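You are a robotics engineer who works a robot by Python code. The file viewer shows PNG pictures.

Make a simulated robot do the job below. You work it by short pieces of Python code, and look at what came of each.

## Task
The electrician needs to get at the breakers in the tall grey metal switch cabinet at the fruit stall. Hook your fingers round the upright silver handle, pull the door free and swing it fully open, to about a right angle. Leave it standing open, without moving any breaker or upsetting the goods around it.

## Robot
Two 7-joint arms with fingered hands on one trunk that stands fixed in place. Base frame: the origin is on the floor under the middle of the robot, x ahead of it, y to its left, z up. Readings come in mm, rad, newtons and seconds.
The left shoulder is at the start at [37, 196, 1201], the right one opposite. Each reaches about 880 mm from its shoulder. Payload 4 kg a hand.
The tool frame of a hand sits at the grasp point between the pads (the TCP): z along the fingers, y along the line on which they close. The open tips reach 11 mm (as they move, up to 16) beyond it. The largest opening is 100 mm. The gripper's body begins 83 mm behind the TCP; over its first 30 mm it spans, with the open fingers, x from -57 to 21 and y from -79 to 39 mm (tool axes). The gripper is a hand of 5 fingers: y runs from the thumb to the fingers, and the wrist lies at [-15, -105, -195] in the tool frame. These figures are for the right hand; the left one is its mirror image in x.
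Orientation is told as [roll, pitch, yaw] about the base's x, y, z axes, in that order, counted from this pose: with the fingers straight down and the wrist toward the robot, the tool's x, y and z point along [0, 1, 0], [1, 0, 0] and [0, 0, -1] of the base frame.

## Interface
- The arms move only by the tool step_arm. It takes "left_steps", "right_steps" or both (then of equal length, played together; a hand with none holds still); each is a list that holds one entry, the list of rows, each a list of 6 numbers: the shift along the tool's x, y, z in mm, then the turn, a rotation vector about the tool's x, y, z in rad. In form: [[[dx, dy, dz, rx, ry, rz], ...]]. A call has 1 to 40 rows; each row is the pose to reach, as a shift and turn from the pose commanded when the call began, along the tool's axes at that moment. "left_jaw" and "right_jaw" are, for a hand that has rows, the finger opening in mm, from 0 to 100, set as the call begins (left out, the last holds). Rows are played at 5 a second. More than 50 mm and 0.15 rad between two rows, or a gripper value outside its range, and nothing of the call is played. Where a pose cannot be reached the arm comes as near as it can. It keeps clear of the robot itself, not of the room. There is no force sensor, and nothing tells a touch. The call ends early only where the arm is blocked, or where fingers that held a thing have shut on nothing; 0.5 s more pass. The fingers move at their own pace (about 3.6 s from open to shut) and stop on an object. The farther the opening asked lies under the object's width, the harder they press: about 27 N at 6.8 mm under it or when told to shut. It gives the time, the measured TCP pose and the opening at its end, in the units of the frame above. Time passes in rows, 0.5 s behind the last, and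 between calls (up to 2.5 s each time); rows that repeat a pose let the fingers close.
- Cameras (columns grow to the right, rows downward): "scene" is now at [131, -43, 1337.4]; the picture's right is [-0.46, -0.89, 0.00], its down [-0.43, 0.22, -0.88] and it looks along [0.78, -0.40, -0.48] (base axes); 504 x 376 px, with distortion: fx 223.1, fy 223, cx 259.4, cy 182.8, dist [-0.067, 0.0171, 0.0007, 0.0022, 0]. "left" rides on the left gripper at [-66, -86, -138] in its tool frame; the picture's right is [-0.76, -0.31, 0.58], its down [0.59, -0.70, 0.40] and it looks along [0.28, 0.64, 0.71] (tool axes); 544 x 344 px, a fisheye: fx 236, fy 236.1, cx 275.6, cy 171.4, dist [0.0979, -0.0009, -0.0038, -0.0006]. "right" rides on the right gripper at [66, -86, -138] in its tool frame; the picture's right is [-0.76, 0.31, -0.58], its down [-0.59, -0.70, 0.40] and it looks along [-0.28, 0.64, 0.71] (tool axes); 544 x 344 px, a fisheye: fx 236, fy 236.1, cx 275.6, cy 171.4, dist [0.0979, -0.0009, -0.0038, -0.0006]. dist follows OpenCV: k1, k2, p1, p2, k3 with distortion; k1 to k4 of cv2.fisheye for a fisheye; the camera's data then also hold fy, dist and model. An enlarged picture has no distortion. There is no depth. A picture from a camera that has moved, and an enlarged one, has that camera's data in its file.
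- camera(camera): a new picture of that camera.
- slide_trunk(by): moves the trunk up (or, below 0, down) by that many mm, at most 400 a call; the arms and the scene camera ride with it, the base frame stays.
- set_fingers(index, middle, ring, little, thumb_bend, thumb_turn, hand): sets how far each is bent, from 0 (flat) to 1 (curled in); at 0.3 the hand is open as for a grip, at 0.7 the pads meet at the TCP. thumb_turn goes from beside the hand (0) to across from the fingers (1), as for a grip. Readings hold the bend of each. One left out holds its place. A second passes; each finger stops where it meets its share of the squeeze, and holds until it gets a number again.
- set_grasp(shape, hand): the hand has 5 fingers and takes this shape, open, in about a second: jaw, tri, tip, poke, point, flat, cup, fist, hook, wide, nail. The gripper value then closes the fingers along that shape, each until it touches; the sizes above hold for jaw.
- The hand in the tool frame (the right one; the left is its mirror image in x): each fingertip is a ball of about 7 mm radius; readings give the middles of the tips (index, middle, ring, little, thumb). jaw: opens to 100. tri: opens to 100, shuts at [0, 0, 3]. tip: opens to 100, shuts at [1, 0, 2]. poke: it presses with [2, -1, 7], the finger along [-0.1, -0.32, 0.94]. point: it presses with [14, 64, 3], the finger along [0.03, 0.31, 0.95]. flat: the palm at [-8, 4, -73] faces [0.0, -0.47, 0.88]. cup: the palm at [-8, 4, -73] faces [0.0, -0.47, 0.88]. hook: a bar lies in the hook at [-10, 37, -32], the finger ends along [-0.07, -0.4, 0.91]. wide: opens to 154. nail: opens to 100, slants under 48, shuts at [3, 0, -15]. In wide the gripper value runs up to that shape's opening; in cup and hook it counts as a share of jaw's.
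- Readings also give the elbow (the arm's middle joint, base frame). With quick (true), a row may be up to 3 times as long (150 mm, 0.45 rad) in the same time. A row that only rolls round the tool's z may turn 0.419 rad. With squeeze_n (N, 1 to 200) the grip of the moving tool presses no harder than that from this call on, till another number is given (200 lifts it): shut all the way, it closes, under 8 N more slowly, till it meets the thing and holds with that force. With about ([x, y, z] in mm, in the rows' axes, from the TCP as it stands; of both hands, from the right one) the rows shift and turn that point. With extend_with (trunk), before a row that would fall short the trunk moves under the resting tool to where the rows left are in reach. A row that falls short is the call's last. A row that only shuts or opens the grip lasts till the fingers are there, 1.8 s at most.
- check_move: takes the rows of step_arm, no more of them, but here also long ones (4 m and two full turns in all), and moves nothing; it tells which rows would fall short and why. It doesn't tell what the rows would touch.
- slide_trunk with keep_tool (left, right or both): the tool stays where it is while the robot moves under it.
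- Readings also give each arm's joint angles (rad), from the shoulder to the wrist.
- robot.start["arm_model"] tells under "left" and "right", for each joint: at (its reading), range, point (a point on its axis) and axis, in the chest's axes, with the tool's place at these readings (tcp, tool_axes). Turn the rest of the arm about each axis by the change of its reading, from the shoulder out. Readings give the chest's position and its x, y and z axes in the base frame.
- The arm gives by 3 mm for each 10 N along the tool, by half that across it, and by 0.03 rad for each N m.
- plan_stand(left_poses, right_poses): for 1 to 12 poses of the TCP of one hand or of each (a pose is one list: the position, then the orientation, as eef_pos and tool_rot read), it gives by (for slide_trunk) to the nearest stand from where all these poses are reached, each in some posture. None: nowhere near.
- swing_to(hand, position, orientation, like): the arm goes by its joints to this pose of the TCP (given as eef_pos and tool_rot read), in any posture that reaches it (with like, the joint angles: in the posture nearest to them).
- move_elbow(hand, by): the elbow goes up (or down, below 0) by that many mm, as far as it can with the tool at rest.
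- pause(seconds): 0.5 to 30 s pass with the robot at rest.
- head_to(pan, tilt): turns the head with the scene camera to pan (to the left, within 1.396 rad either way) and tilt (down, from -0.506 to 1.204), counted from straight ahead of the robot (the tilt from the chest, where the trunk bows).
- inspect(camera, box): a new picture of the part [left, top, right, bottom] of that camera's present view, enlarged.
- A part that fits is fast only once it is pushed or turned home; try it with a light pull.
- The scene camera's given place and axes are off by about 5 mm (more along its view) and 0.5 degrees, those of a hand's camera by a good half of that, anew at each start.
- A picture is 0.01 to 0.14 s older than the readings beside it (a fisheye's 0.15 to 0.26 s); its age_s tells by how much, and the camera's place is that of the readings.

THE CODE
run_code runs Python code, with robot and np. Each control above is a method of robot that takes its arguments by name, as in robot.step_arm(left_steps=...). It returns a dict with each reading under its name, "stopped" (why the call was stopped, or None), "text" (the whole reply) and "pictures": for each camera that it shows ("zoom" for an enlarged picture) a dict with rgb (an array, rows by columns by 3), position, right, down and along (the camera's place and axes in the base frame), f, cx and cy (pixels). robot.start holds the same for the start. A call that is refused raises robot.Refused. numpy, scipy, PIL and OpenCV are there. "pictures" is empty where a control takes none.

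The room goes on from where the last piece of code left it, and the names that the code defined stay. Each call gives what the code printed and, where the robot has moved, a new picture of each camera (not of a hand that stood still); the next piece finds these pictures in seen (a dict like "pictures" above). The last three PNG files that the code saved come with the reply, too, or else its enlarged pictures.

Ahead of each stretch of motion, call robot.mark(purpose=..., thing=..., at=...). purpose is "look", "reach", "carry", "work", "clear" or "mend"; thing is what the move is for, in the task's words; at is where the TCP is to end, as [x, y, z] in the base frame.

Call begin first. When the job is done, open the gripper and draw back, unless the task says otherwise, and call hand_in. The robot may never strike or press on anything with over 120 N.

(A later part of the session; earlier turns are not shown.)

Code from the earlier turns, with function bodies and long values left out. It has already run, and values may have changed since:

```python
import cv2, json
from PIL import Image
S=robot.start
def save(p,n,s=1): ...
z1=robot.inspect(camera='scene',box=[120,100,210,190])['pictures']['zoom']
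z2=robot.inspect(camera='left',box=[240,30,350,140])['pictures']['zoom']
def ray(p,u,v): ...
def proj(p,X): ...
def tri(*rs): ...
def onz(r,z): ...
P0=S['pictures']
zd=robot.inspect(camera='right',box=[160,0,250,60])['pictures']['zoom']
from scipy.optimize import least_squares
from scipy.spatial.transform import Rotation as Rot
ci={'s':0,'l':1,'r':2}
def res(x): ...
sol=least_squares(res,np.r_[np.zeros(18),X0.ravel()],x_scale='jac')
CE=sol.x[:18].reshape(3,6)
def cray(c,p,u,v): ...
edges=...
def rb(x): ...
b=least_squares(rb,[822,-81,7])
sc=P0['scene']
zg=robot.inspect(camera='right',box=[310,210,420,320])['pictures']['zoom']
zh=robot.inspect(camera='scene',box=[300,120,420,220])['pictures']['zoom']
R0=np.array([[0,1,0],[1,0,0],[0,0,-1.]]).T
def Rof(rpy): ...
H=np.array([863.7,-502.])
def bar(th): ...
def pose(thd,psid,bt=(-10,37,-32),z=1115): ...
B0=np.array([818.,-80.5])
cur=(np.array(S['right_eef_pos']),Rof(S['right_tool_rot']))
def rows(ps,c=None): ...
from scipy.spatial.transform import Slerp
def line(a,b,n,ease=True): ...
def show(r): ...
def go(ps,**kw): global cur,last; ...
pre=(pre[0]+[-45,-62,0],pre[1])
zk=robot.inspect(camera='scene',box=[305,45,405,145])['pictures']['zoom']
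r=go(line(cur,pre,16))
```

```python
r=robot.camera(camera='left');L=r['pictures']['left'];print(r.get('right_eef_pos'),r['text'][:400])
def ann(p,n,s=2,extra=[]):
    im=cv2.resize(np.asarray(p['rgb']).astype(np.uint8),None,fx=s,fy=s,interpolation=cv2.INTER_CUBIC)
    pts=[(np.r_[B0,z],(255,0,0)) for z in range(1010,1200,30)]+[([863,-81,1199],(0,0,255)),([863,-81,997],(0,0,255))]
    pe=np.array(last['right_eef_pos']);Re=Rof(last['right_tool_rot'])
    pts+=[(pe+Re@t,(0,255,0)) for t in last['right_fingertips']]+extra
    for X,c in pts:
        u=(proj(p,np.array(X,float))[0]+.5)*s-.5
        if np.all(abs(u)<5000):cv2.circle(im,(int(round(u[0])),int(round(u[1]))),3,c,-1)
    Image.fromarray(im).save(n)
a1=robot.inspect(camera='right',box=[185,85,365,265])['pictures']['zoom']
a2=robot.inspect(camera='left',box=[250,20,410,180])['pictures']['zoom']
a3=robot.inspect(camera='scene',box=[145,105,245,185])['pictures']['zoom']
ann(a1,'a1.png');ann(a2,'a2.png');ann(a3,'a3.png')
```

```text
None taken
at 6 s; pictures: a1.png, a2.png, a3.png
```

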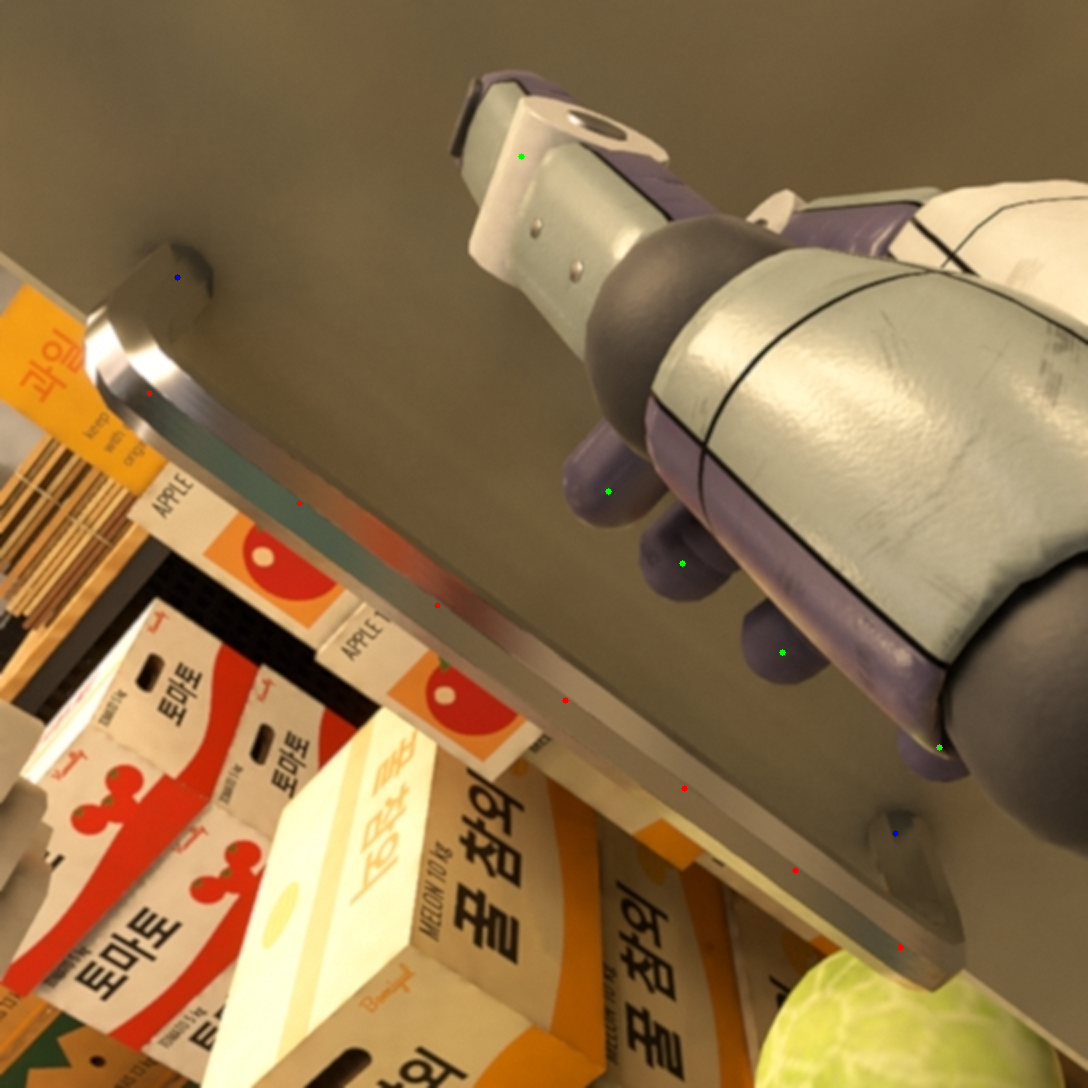

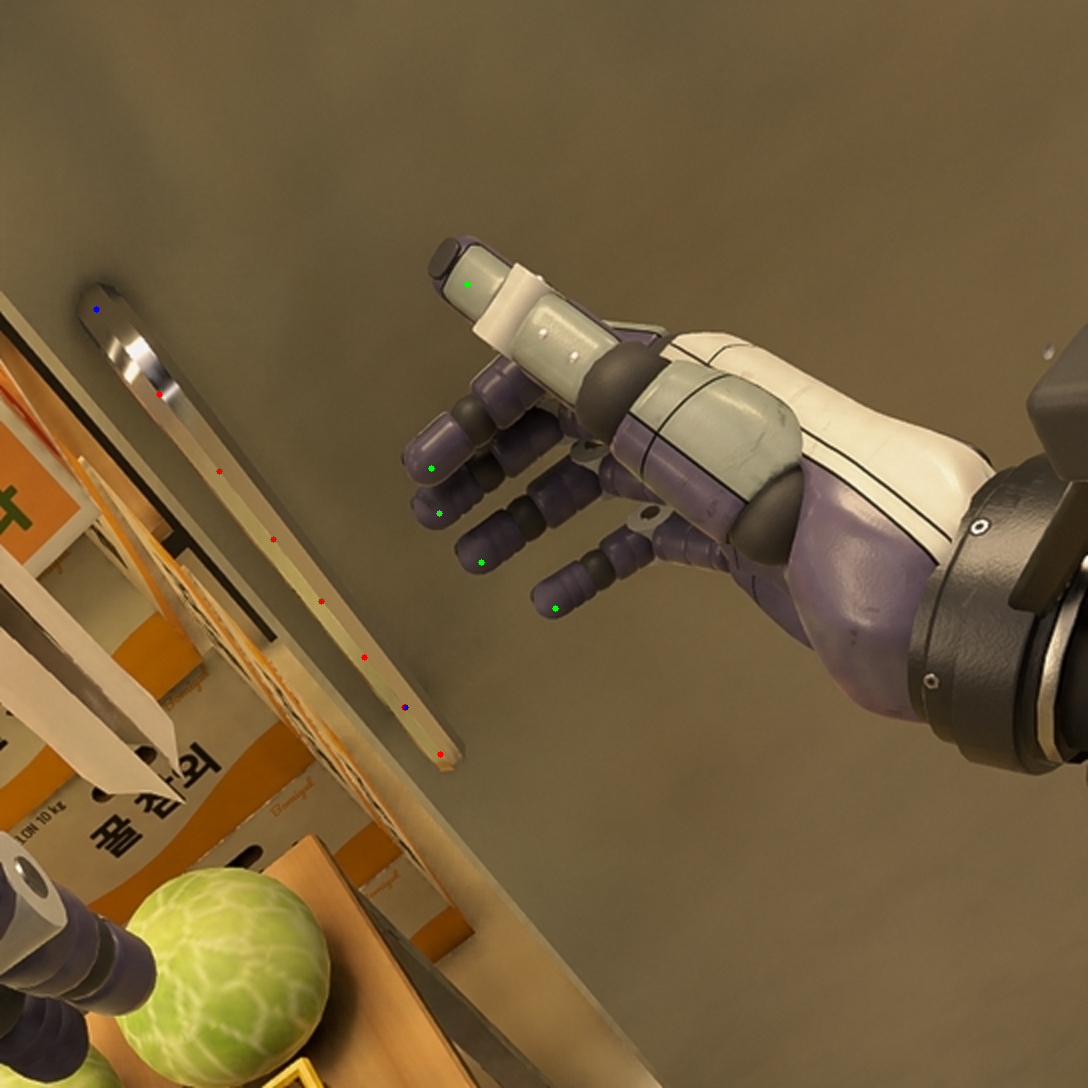

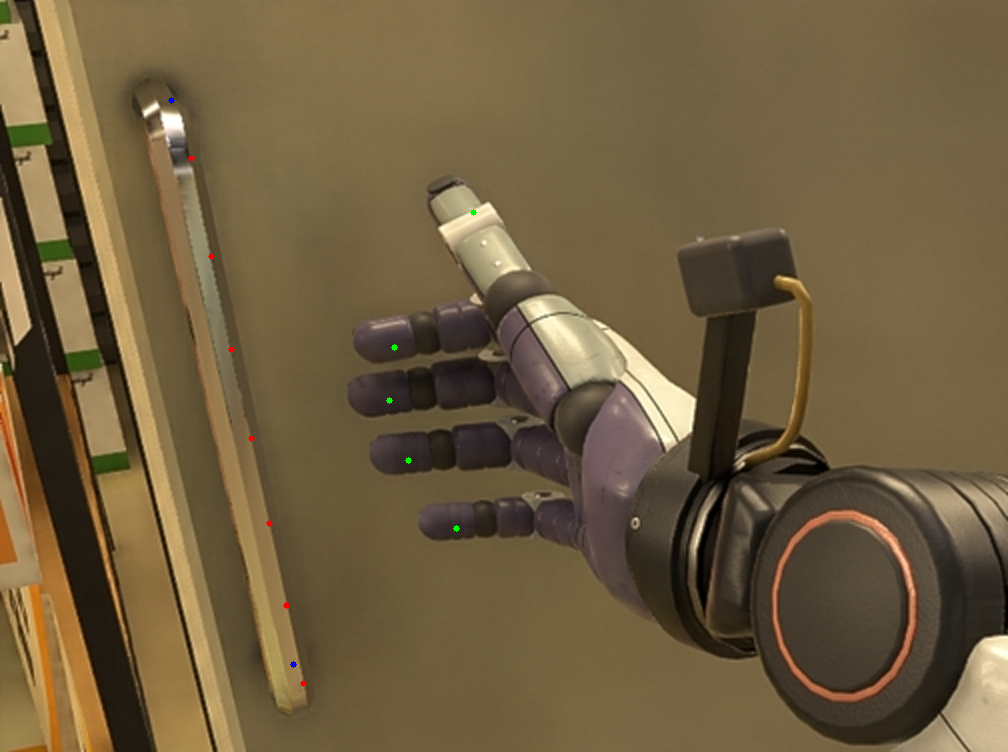

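```python
pe=np.array(last['right_eef_pos']);Re=Rof(last['right_tool_rot'])
print(a1['position'],pe+Re@[66,-86,-138],a2['position'],a3['position'])
def T(**k):
    rs=[cray({'a1':'r','a2':'l','a3':'s'}[n],globals()[n],u/2,v/2) if n!='a1' else ray(a1,u/2,v/2) for n,(u,v) in k.items()]
    X,e=tri(*rs);t=Re.T@(X-pe);return X,t.round(1),'n,e',round(t[1]*.891+t[2]*.454,1),round(-t[1]*.454+t[2]*.891,1),e
print('idx tip',T(a1=(604,488),a2=(427,460),a3=(374,341)))
print('mid tip',T(a1=(680,562),a2=(436,505),a3=(368,396)))
print('ring tip',T(a1=(780,647),a2=(478,551),a3=(390,455)))
print('lit tip',T(a1=(935,745),a2=(552,598),a3=(438,522)))
print('th tip',T(a1=(510,130),a2=(462,268),a3=(450,200)))
print('th IP',T(a1=(565,190),a2=(517,308),a3=(470,233)))
print('th MCP',T(a1=(712,338),a2=(628,390),a3=(518,303)))
print('th CMC',T(a2=(782,513),a3=(592,418)))
print('lit PIP top',T(a2=(649,514),a3=(543,494)))
print('ring PIP top',T(a2=(590,449),a3=(519,420)))
print('mid DIP',T(a2=(484,468),a3=(421,389)))
print('idx DIP',T(a2=(474,420),a3=(425,332)))
print('foot top',T(a1=(180,277),a2=(102,305),a3=(154,98)))
print('foot bot',tri(ray(a1,898/2,833/2),cray('r',zd,193,268)))
edges2=[(ray(a1,437/2,569/2),-1),(ray(a1,437/2,652/2),1),(ray(a1,750/2,803/2),-1),(ray(a1,750/2,871/2),1)]+[(cray(c,p,u,v),s) for c,p,u,v,s in edges]
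def rb2(x):
    r=[]
    for (o,d),s in edges2:
        d=d[:2]/np.linalg.norm(d[:2]);r.append((o[:2]-x[:2])@np.array([-d[1],d[0]])-s*x[2])
    return r
b=least_squares(rb2,[822,-81,7]);print('bar',b.x,b.fun.round(1))
```

```text
[ 617.2 -182.7 1190.6] [ 617.70560955 -183.69145579 1189.66175337] [ 459.7  -80.6 1378.9] [ 132.   -42.7 1337.4]
idx tip (array([ 792.8, -125.5, 1132.1]), array([ 8.5, 43.8, -6.8]), 'n,e', np.float64(35.9), np.float64(-26.0), [0.6, 0.5, 0.4])
mid tip (array([ 799.6, -121.7, 1112.4]), array([-11.1,  48.2,  -0.3]), 'n,e', np.float64(42.7), np.float64(-22.2), [0.7, 0.6, 0.2])
ring tip (array([ 791.8, -123.9, 1094.3]), array([-29.3,  42.2,  -5.8]), 'n,e', np.float64(34.9), np.float64(-24.3), [1.0, 1.0, 0.5])
lit tip (array([ 774.9, -132.8, 1075.3]), array([-48.3,  31.1, -21.3]), 'n,e', np.float64(18.0), np.float64(-33.1), [1.1, 1.1, 0.6])
th tip (array([ 786.1, -155.3, 1175.2]), array([ 51.6,  51.4, -36.5]), 'n,e', np.float64(29.2), np.float64(-55.9), [0.7, 0.3, 0.6])
th IP (array([ 767.5, -157.3, 1168.4]), array([ 44.8,  35.7, -46.7]), 'n,e', np.float64(10.6), np.float64(-57.8), [0.6, 0.8, 1.3])
th MCP (array([ 732.1, -162. , 1155.2]), array([ 31.6,   6.2, -66.9]), 'n,e', np.float64(-24.8), np.float64(-62.4), [0.7, 0.9, 1.5])
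th CMC (array([ 691.4, -169.2, 1132. ]), array([  8.4, -26.9, -91.7]), 'n,e', np.float64(-65.6), np.float64(-69.5), [0.2, 0.2])
lit PIP top (array([ 774.3, -167.6, 1078.8]), array([-44.8,  46.3, -52.7]), 'n,e', np.float64(17.3), np.float64(-67.9), [0.4, 0.4])
ring PIP top (array([ 789.1, -165.4, 1100. ]), array([-23.6,  58.5, -44.1]), 'n,e', np.float64(32.2), np.float64(-65.8), [1.0, 1.0])
mid DIP (array([ 799.2, -138.5, 1112.2]), array([-11.4,  55.4, -15.5]), 'n,e', np.float64(42.3), np.float64(-39.0), [0.0, 0.0])
idx DIP (array([ 792. , -141.5, 1132.9]), array([  9.3,  50.3, -21.5]), 'n,e', np.float64(35.1), np.float64(-42.0), [0.2, 0.2])
foot top (array([ 863.3,  -81.4, 1198.6]), array([75.1, 86.8, 64.2]), 'n,e', np.float64(106.5), np.float64(17.8), [0.2, 0.5, 0.3])
foot bot (array([ 853.1,  -84.8, 1003.6]), [0.7, 0.7])
bar [817.57281841 -80.51824819   5.91137977] [ 0.6  0.4  0.5 -0.8  0.5  0.1 -0.1 -1.1 -1.  -0.3  1.   0.1]
at 6 s; pictures: none, as the robot has not moved
```

```python
B0=np.array([817.6,-80.5])
Rh=Rot.from_euler('y',-17,degrees=True).as_matrix()@Rof([np.pi/2,0,np.radians(-27)])
def hp(th,yaw,n,e,z=1110):
    R=Rot.from_euler('z',yaw,degrees=True).as_matrix()@Rh
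    bt=np.array([-10,.891*n-.454*e,.454*n+.891*e])
    return np.r_[bar(np.radians(th)),z]-R@bt,R
mouth=hp(0,0,9,2)
for ye in(35,42,48):
    path=[mouth,hp(0,0,9,-42)]+[hp(t,ye*t/90,9,-42) for t in range(10,91,10)]+[hp(90,ye,9,5)]
    print(ye,robot.check_move(right_steps=[rows(path)])['text'][:400])
ok=robot.check_move(right_steps=[rows([mouth,hp(0,0,9,-42)]+[hp(t,35*t/90,9,-42) for t in range(10,91,10)])])['text'].startswith('every')
if ok:
    robot.mark(purpose='reach',thing='upright silver handle',at=[float(v) for v in hp(0,0,9,-42)[0]])
    r=go(line(cur,mouth,6))
    a1=robot.inspect(camera='right',box=[210,75,390,255])['pictures']['zoom']
    a2=robot.inspect(camera='left',box=[250,20,390,160])['pictures']['zoom']
    a3=robot.inspect(camera='scene',box=[145,105,245,185])['pictures']['zoom']
    ann(a1,'a1.png');ann(a2,'a2.png');ann(a3,'a3.png')
    pe=np.array(last['right_eef_pos']);Re=Rof(last['right_tool_rot'])
    print((pe+np.array(last['right_fingertips'])@Re.T).round(1))
```

```text
35 right hand would fall short: row 12 (row 12: joint 6 at its end (1 is at the shoulder); short by 11.0 mm and 0.0 rad; the last pose is in reach with the trunk moved by -50.0 mm; with extend_with the robot looks for a place from which the rows are in reach)
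right fingertips at the last pose, as now bent (base frame): [[474.0, -565.0, 1136.0], [482.0, -555.0, 1120.0], [481.0, -558.0, 1099.0], [478.0
42 right hand would fall short: row 12 (row 12: joint 5, 6 at its end (1 is at the shoulder); short by 36.0 mm and 0.0 rad; the last pose is in reach with the trunk moved by -150.0 mm; with extend_with the robot looks for a place from which the rows are in reach)
right fingertips at the last pose, as now bent (base frame): [[476.0, -561.0, 1136.0], [482.0, -550.0, 1120.0], [482.0, -553.0, 1099.0], [4
48 right hand would fall short: row 11, 12 (row 11: joint 6 at its end (1 is at the shoulder); short by 14.0 mm and 0.017 rad; no clear posture reaches the last pose from here; with extend_with the robot looks for a place from which the rows are in reach)
right fingertips at the last pose, as now bent (base frame): [[477.0, -557.0, 1136.0], [482.0, -546.0, 1120.0], [482.0, -549.0, 1099.0], [482.0, -5
stopped None
clock 7.9
right_eef_pos [806.3, -82.5, 1116.6]
right_tool_rot [1.704, -0.262, -0.482]
right_gripper_width 40.0
right_bend [0.48, 0.41, 0.47, 0.58, 0.73, 0.14]
right_fingertips [[8.5, 41.3, -8.8], [-10.4, 45.2, -2.7], [-28.7, 38.8, -7.8], [-48.4, 29.2, -22.7], [49.6, 47.4, -38.3]]
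right_joint angles [0.942, 0.108, -0.178, 0.934, 1.915, -0.386, -0.168]
right_elbow [323.4, -228.2, 1008.7]
chest position [17.7, 0.2, 1201.4]
aim [ 806.1  -82.5 1116.9]
[[ 835.4 -108.8 1134.3]
 [ 846.8 -105.2 1118. ]
 [ 844.5 -106.9 1098.2]
 [ 835.5 -115.9 1074.9]
 [ 816.1 -137.9 1171.4]]
at 8 s; pictures: scene, right, a1.png, a2.png, a3.png
```

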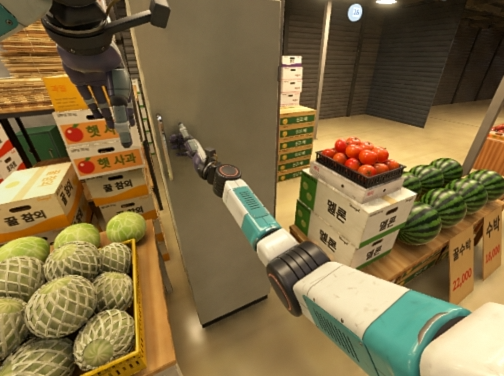

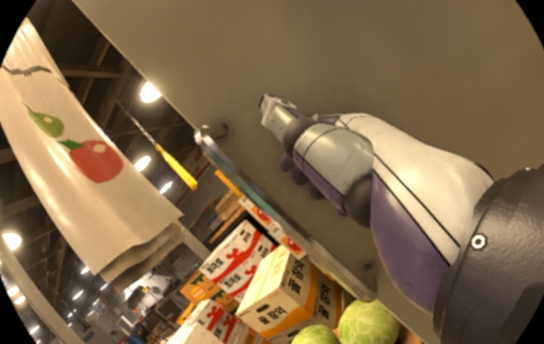

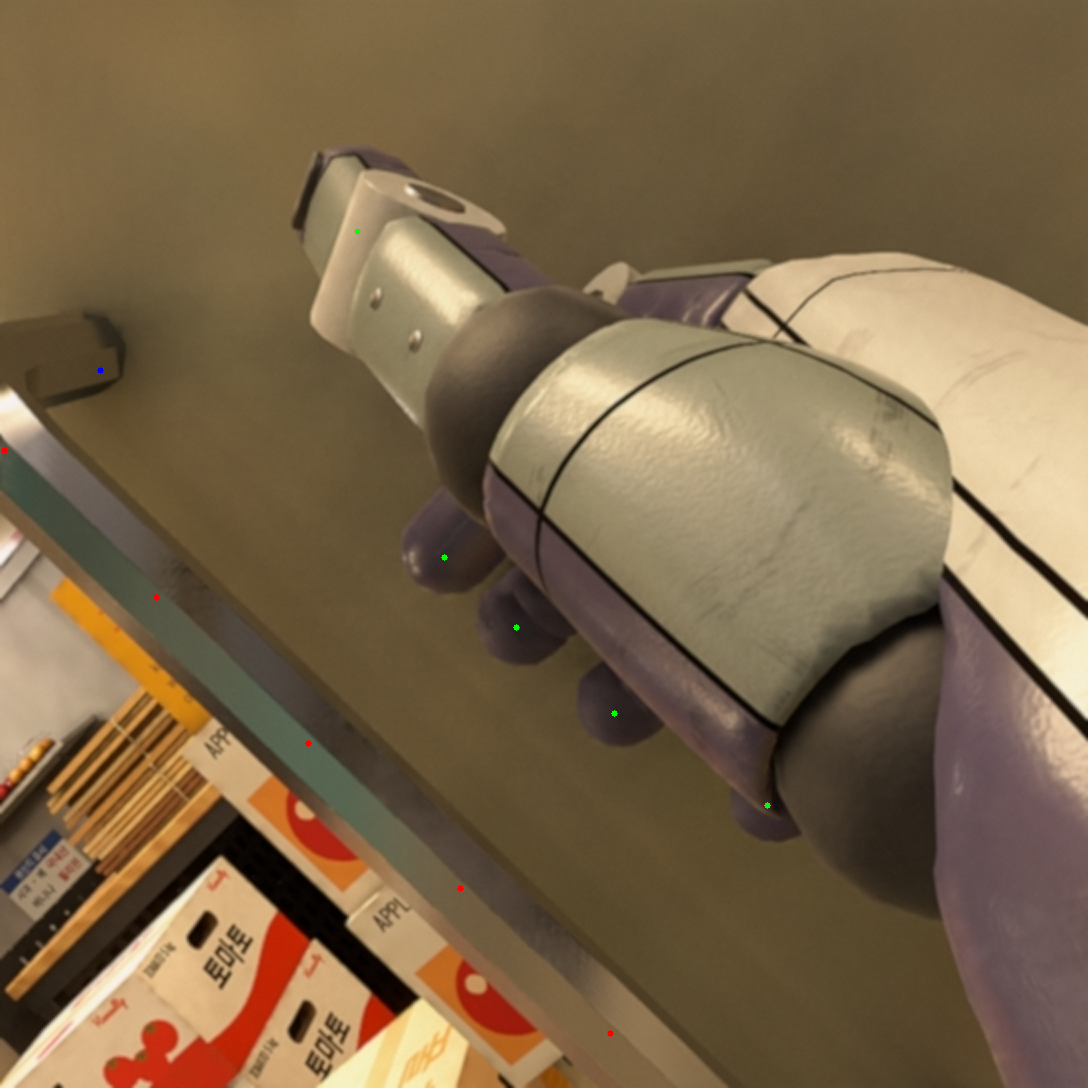

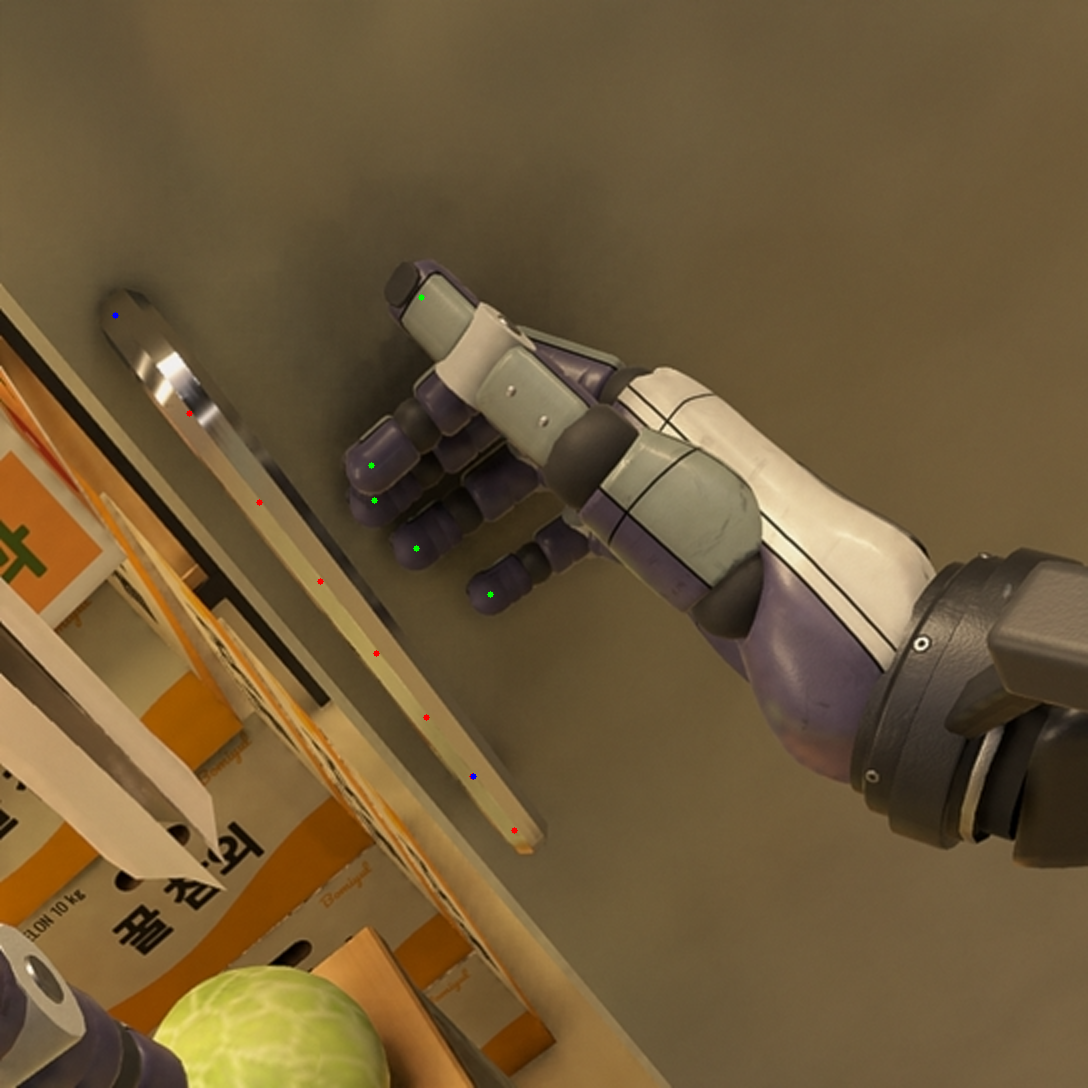

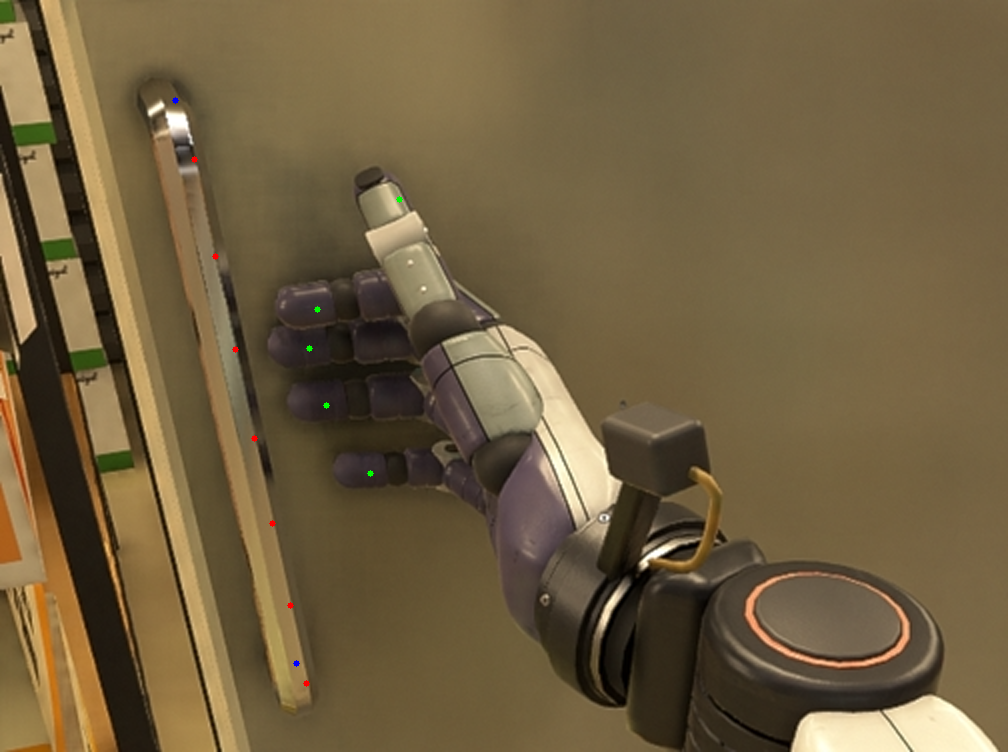

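```python
grip=hp(0,0,9,-43)
robot.mark(purpose='reach',thing='upright silver handle',at=[float(v) for v in grip[0]])
r=go(line(cur,grip,4))
if r['stopped'] is None and np.linalg.norm(np.array(r['right_eef_pos'])-grip[0])<4:
    r=go([grip],right_jaw=0)
def look():
    global a1,a2,a3,pe,Re
    a1=robot.inspect(camera='right',box=[210,65,400,255])['pictures']['zoom']
    a2=robot.inspect(camera='left',box=[250,20,390,160])['pictures']['zoom']
    a3=robot.inspect(camera='scene',box=[135,105,235,185])['pictures']['zoom']
    ann(a1,'a1.png');ann(a2,'a2.png');ann(a3,'a3.png')
    pe=np.array(last['right_eef_pos']);Re=Rof(last['right_tool_rot'])
    print((pe+np.array(last['right_fingertips'])@Re.T).round(1))
look();print(r['text'])
```

```text
stopped None
clock 9.2
right_eef_pos [806.5, -38.9, 1116.8]
right_tool_rot [1.709, -0.259, -0.487]
right_gripper_width 40.0
right_bend [0.48, 0.41, 0.47, 0.58, 0.73, 0.13]
right_fingertips [[8.5, 41.3, -8.8], [-10.4, 45.2, -2.7], [-28.7, 38.8, -7.8], [-48.4, 29.2, -22.7], [50.3, 48.0, -40.4]]
right_joint angles [0.942, 0.035, -0.188, 0.932, 1.883, -0.33, -0.188]
right_elbow [322.4, -203.6, 1006.7]
chest position [17.6, -0.2, 1201.4]
aim [ 806.1  -37.5 1116.9]
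stopped None
clock 11.1
right_eef_pos [807.6, -37.1, 1117.6]
right_tool_rot [1.715, -0.258, -0.478]
right_gripper_width 17.3
right_bend [0.73, 0.82, 0.81, 0.76, 0.7, 0.13]
right_fingertips [[7.4, 16.9, -15.9], [-9.9, 1.2, -23.6], [-27.1, 0.2, -26.1], [-45.6, 8.6, -28.8], [48.9, 48.8, -41.3]]
right_joint angles [0.948, 0.024, -0.173, 0.916, 1.897, -0.351, -0.209]
right_elbow [323.7, -198.2, 1005.9]
chest position [19.5, -0.9, 1202.5]
aim [ 806.1  -37.5 1116.9]
[[ 813.2  -58.9 1126.8]
 [ 801.5  -58.7 1105.2]
 [ 804.6  -60.3 1088.1]
 [ 816.   -66.2 1072.2]
 [ 817.8  -96.4 1171.1]]
clock: 11.1
left_eef_pos: [545.3, -14.6, 1239.7]
left_tool_rot: [0.001, 0.001, 0.0]
left_gripper_width: 99.9
left_shape: jaw
left_bend: [0.3, 0.3, 0.3, 0.3, 0.3, 0.98]
left_fingertips: [[-5.3, 54.8, -0.2], [10.7, 56.7, 4.3], [27.8, 57.5, 0.3], [42.8, 53.1, -20.7], [0.5, -58.3, 3.0]]
left_joint angles: [1.789, 0.276, -1.07, 1.6, 1.089, -1.904, 1.122]
left_elbow: [369.2, 264.2, 1273.1]
right_eef_pos: [807.6, -37.1, 1117.6]
right_tool_rot: [1.715, -0.258, -0.478]
right_gripper_width: 17.3
right_shape: hook
right_bend: [0.73, 0.82, 0.81, 0.76, 0.7, 0.13]
right_fingertips: [[7.4, 16.9, -15.9], [-9.9, 1.2, -23.6], [-27.1, 0.2, -26.1], [-45.6, 8.6, -28.8], [48.9, 48.8, -41.3]]
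right_joint angles: [0.948, 0.024, -0.173, 0.916, 1.897, -0.351, -0.209]
right_elbow: [323.7, -198.2, 1005.9]
right joints allow a turn about the tool's z of: [0.0, 0.0]
trunk travel left (down, up): [-399.0, 348.0]
chest position: [19.5, -0.9, 1202.5]
chest axes: [[0.9982, 0.0001, -0.0596], [-0.0001, 1.0, 0.0], [0.0596, 0.0, 0.9982]]
head pan, tilt: [-0.473, 0.504]
at 11 s; pictures: scene, right, a1.png, a2.png, a3.png
```

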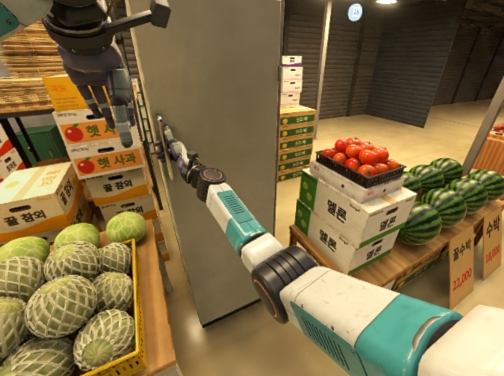

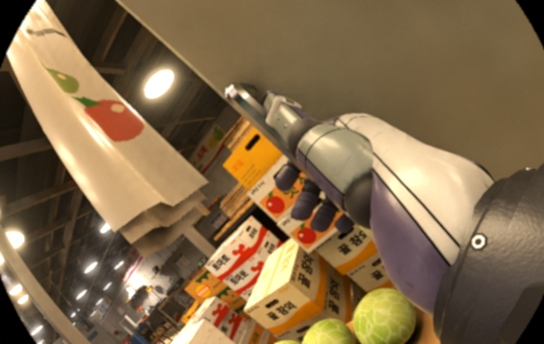

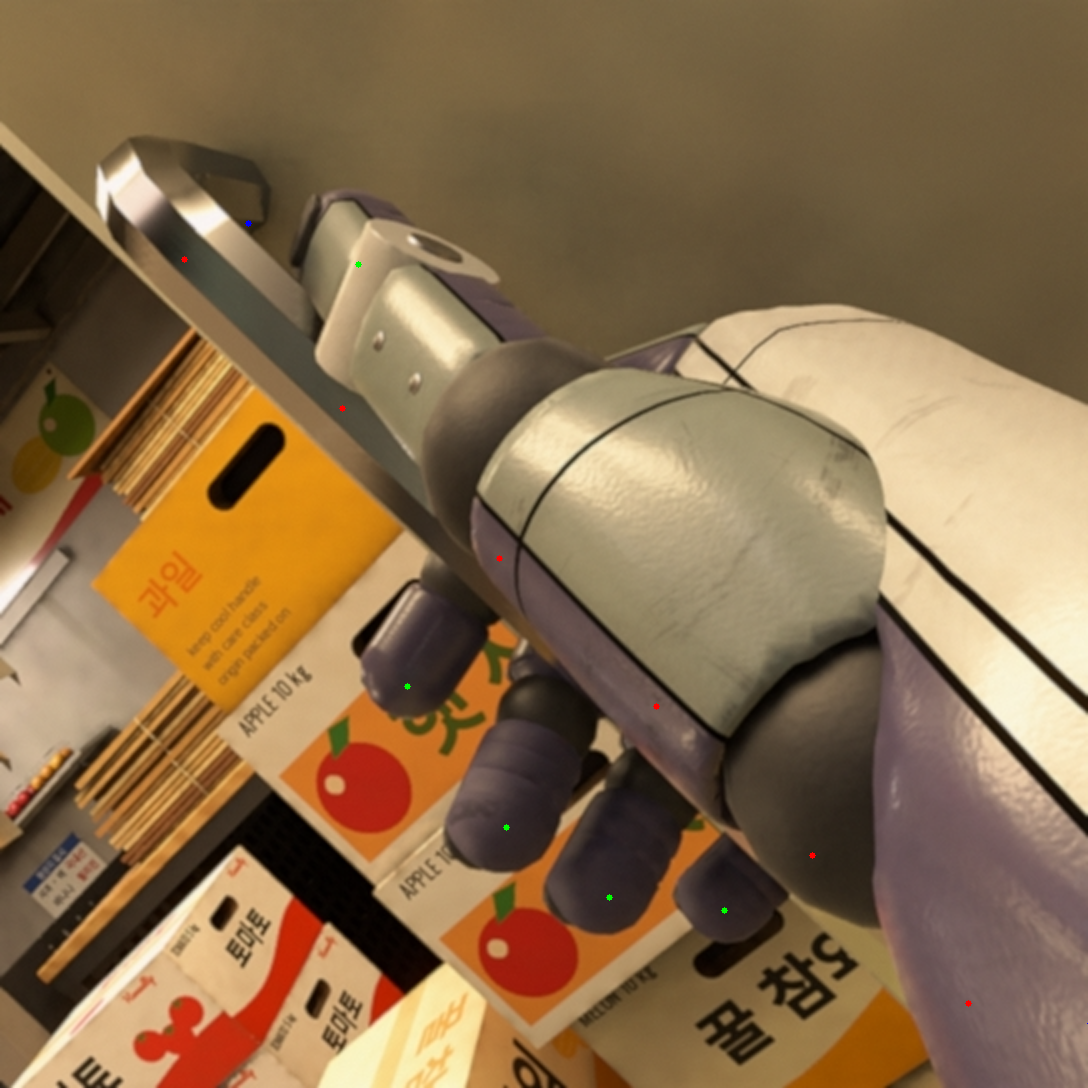

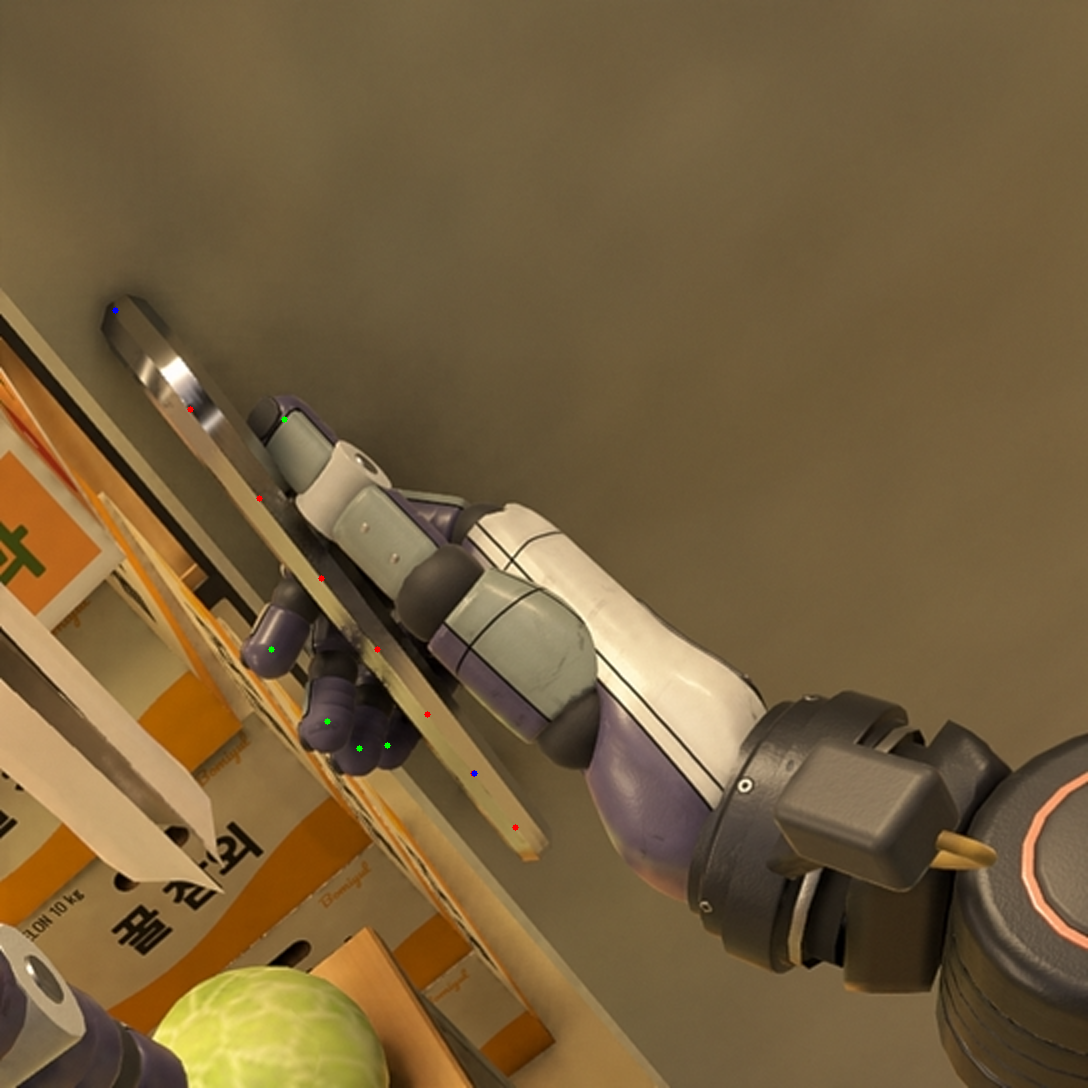

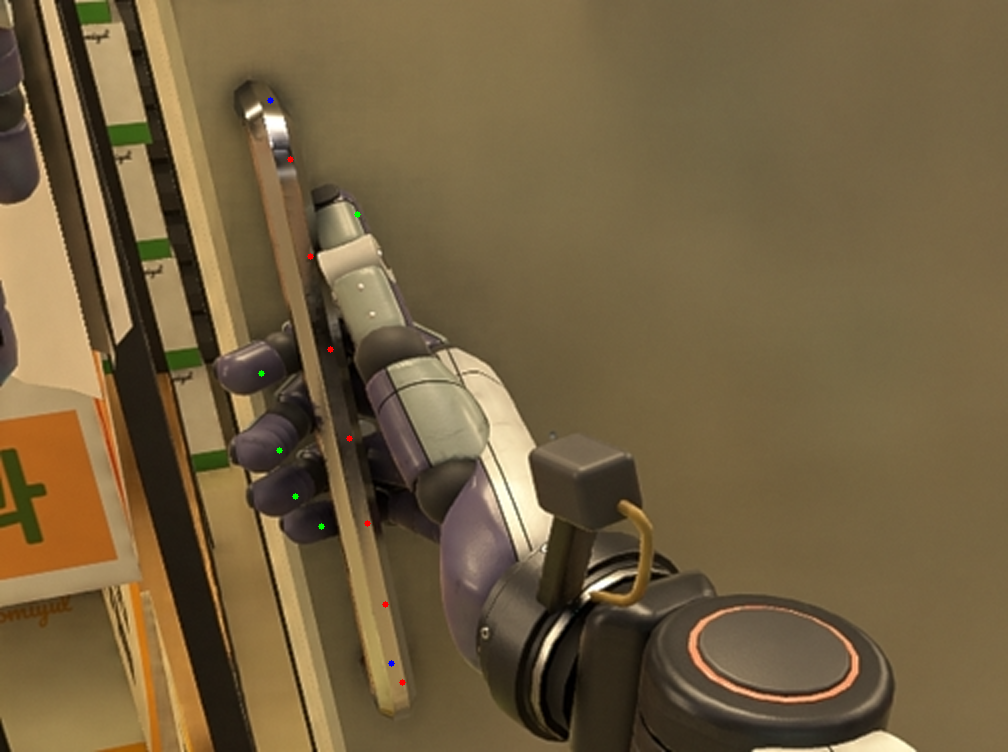

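```python
for ye in(30,35,40):
    path=[hp(t,ye*min(t,90)/90,9,-43) for t in list(range(5,91,5))+[93]]
    print(ye,robot.check_move(right_steps=[rows(path)])['text'].split('\n')[0])
def arc(t): return hp(t,33*min(t,90)/90,9,-43)
ps=[arc(t) for t in(0.5,1.1,1.8,2.6,3.5,4.5,5.7,7)]
robot.mark(purpose='work',thing='switch cabinet door',at=[float(v) for v in ps[-1][0]])
r=go(ps)
look()
```

```text
30 every row is in reach
35 every row is in reach
40 right hand would fall short: row 19 (row 19: joint 6 at its end (1 is at the shoulder); short by 7.0 mm and 0.0 rad; another posture of the arm reaches the last pose; with extend_with the robot looks for a place from which the rows are in reach)
stopped None
clock 13.2
right_eef_pos [749.6, -46.9, 1119.0]
right_tool_rot [1.728, -0.26, -0.451]
right_gripper_width 6.1
right_bend [0.86, 0.94, 0.91, 0.84, 0.73, 0.11]
right_fingertips [[7.0, 1.1, -31.0], [-9.8, -9.2, -39.3], [-26.0, -10.5, -39.5], [-43.9, -0.1, -37.7], [50.2, 49.0, -43.2]]
right_joint angles [0.803, 0.216, -0.382, 1.26, 1.799, -0.206, 0.152]
right_elbow [288.3, -262.6, 972.3]
chest position [18.1, 0.6, 1202.6]
aim [ 753.1  -46.8 1116.9]
[[ 736.3  -75.7 1121.3]
 [ 729.   -78.4 1101.3]
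 [ 732.6  -77.5 1085.5]
 [ 747.7  -79.7 1071.4]
 [ 760.3 -108.2 1173. ]]
at 13 s; pictures: scene, right, a1.png, a2.png, a3.png
```

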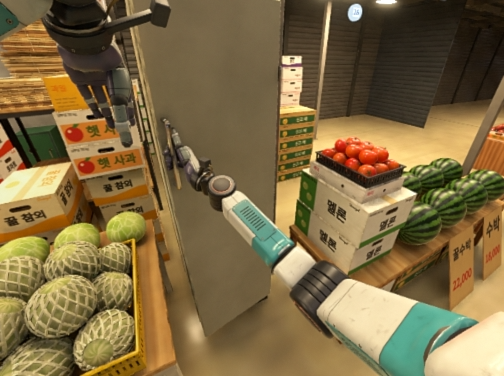

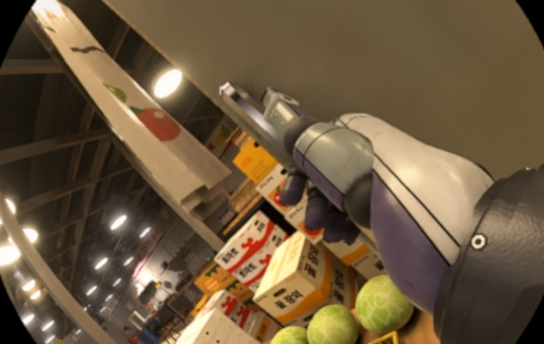

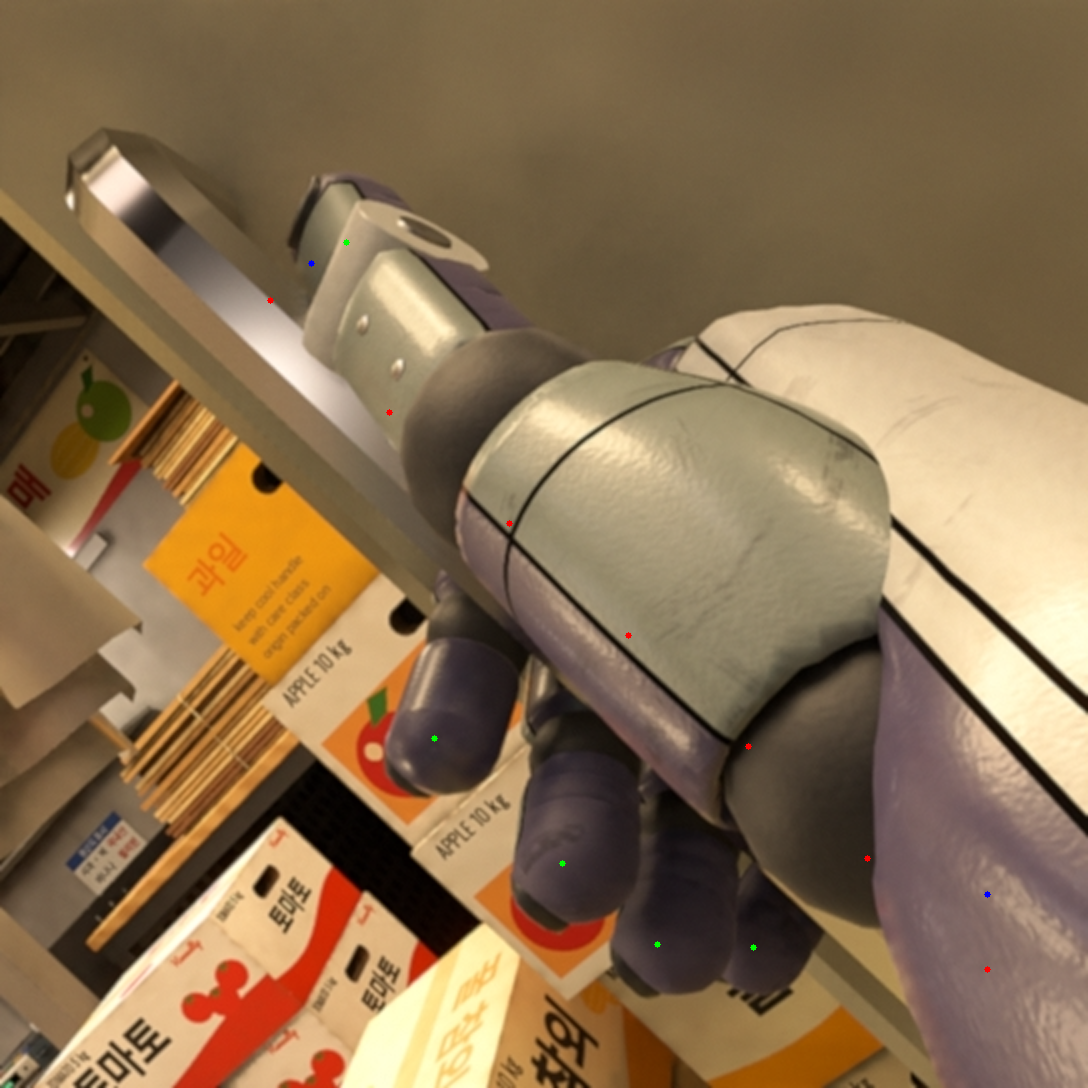

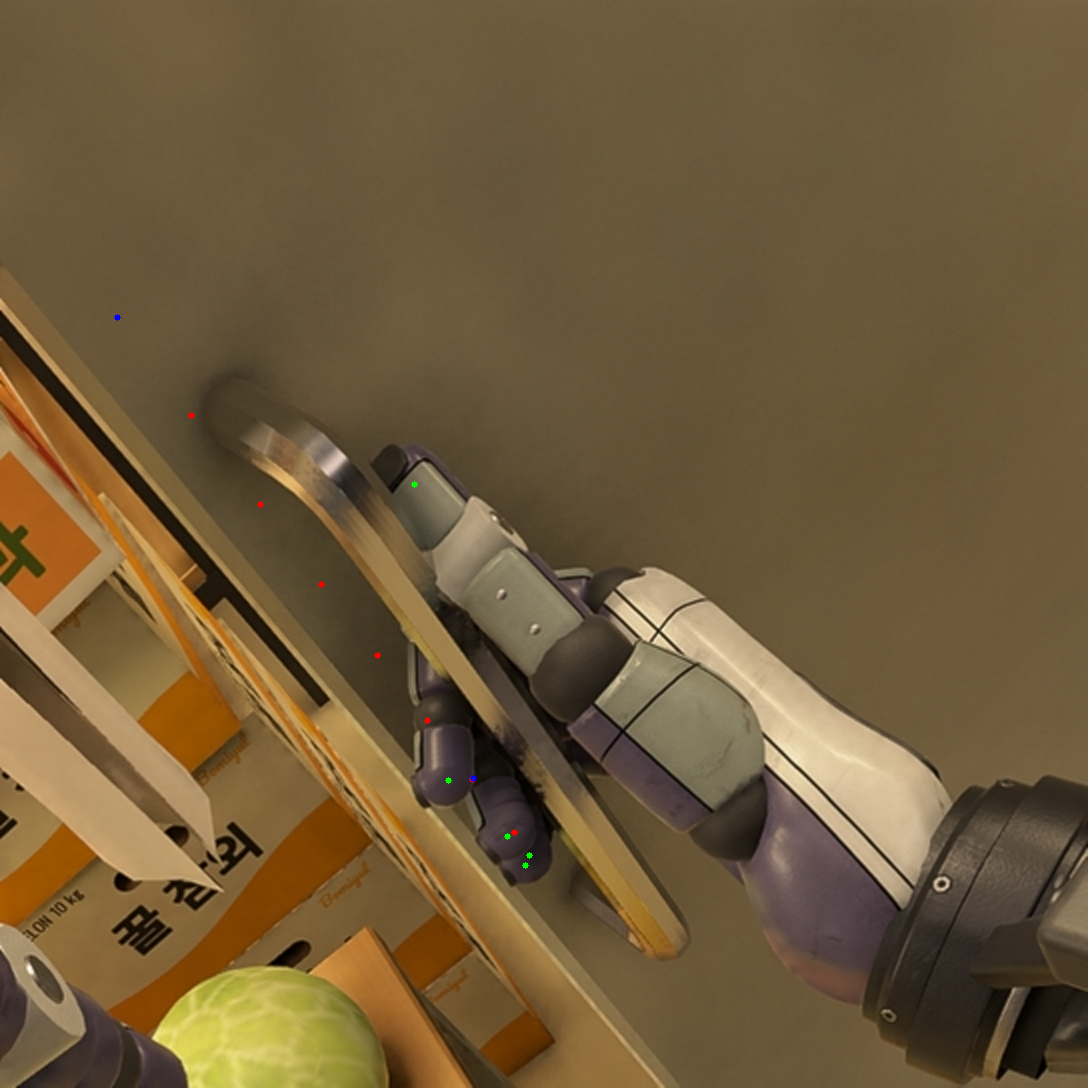

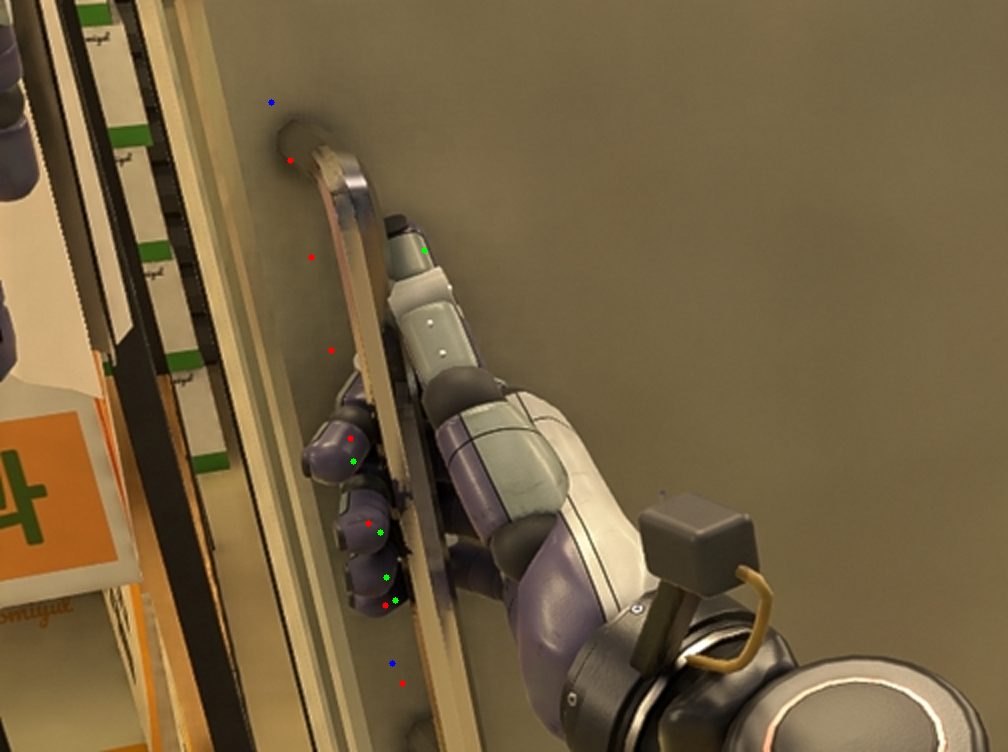

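```python
def fitbar(E,x0):
    def f(x):
        r=[]
        for (o,d),s in E:
            d=d[:2]/np.linalg.norm(d[:2]);r.append((o[:2]-x[:2])@np.array([-d[1],d[0]])-s*6)
        return r
    b=least_squares(f,x0);v=b.x-H;v0=B0-H
    print('bar',b.x.round(1),b.fun.round(1),'radius',np.linalg.norm(v),np.linalg.norm(v0),'angle',np.degrees(np.arctan2(v0[0]*v[1]-v0[1]*v[0],v0@v)))
    return b.x
bx=fitbar([(cray('l',a2,347/2,270),1),(cray('l',a2,593/2,440),1),(cray('l',a2,663/2,440),-1),(cray('s',a3,168,125),1),(cray('s',a3,192,125),-1),(cray('s',a3,209,350),1),(cray('s',a3,230.5,350),-1),(ray(a1,125,140.5),-1)],[760,-90])
print('foot',tri(cray('l',a2,237/2,405/2),cray('s',a3,297/2,141/2)))
for nm,(p,R) in(('meas',(pe,Re)),('cmd',cur)):
    t=R.T@(np.r_[bx,1110]-p);print(nm,t.round(1),t[1]*.891+t[2]*.454,-t[1]*.454+t[2]*.891)
def door(th,X):
    X=np.array(X,float);c,s=np.cos(np.radians(th)),np.sin(np.radians(th));return np.r_[H+np.array([[c,-s],[s,c]])@(X[:2]-H),X[2]]
for th in(0,7,8,9,10):print(th,(proj(a2,door(th,[863.3,-81.4,1198.6]))*2).round(),(proj(a2,door(th,[820,-80.5,1001]))*2).round(),(proj(a1,door(th,[821,-80.5,1195]))*2).round())
print(a1['position'],pe+Re@[66,-86,-138])
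```

```text
bar [744.6 -93.4] [-0.8  0.3 -2.5 -0.6 -1.1  2.6  2.1 -0.1] radius 425.598726803115 424.013513935582 angle 10.004114499704448
foot (array([ 789. ,  -87.3, 1199.7]), [0.8, 0.8])
meas [ -5.7  13.  -45.5] -9.10056714830739 -46.389886255362654
cmd [ -3.5  10.1 -46.6] -12.138121212124497 -46.14827069322228
0 [[118. 316.]] [[522. 843.]] [[256. 281.]]
7 [[190. 383.]] [[619. 920.]] [[169. 244.]]
8 [[203. 392.]] [[636. 931.]] [[155. 234.]]
9 [[216. 401.]] [[653. 942.]] [[140. 223.]]
10 [[231. 410.]] [[670. 952.]] [[124. 209.]]
[ 601.1 -137.2 1137.8] [ 600.80533798 -137.7616798  1139.00759099]
at 13 s; pictures: none, as the robot has not moved
```

```python
BT=np.array([-4.,11.5,-45.5]);yaw0=33*7/90
def hq(th,yaw,bt=None):
    R=Rot.from_euler('z',yaw,degrees=True).as_matrix()@Rh
    return np.r_[bar(np.radians(th)),1110]-R@(BT if bt is None else bt),R
def arc(t): return hq(t,yaw0+(35-yaw0)*(min(t,90)-10)/80)
print(robot.check_move(right_steps=[rows([arc(t) for t in range(13,94,4)])])['text'].split('\n')[0])
ts=10+np.cumsum([1,2,3,4,4.5,4.5,4.5,4.5,4.5,4.5,4.5,4.5,4,3,2,1])
ps=[arc(t) for t in ts];print(ts[-1])
robot.mark(purpose='work',thing='switch cabinet door',at=[float(v) for v in ps[-1][0]])
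r=go(ps)
def look2(th):
    global a1,a2,a3,pe,Re
    pe=np.array(last['right_eef_pos']);Re=Rof(last['right_tool_rot'])
    ex=[(door(th,[817.6,-80.5,z]),(255,0,255)) for z in range(1010,1200,30)]+[(door(th,[863.3,-81.4,z]),(0,255,255)) for z in(997,1198.6)]+[(door(th,[862.7,-65,88]),(255,255,0))]
    sc=robot.camera(camera='scene')['pictures']['scene']
    u,v=proj(sc,door(th,[817.6,-80.5,1100]))[0]
    a3=robot.inspect(camera='scene',box=[int(u-65),int(v-50),int(u+65),int(v+50)])['pictures']['zoom']
    a1=robot.inspect(camera='right',box=[190,45,400,255])['pictures']['zoom']
    a2=robot.camera(camera='left')['pictures']['left']
    ann(a1,'a1.png',extra=ex);ann(a2,'a2.png',extra=ex);ann(a3,'a3.png',extra=ex)
look2(ts[-1])
```

```text
every row is in reach
66.0
stopped None
clock 16.9
right_eef_pos [446.2, -328.7, 1121.5]
right_tool_rot [1.741, -0.252, -0.059]
right_gripper_width 0.3
right_bend [0.99, 1.0, 1.0, 0.94, 0.73, 0.09]
right_fingertips [[6.4, -11.8, -46.8], [-9.8, -18.7, -56.8], [-25.8, -18.1, -55.0], [-41.9, -11.7, -50.3], [49.5, 51.3, -45.1]]
right_joint angles [0.0, 0.742, 0.424, 1.761, 2.445, -1.026, 0.159]
right_elbow [48.0, -434.5, 956.0]
chest position [17.8, 0.3, 1202.7]
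aim [ 448.3 -327.5 1116.9]
at 17 s; pictures: scene, right, a1.png, a2.png, a3.png
```

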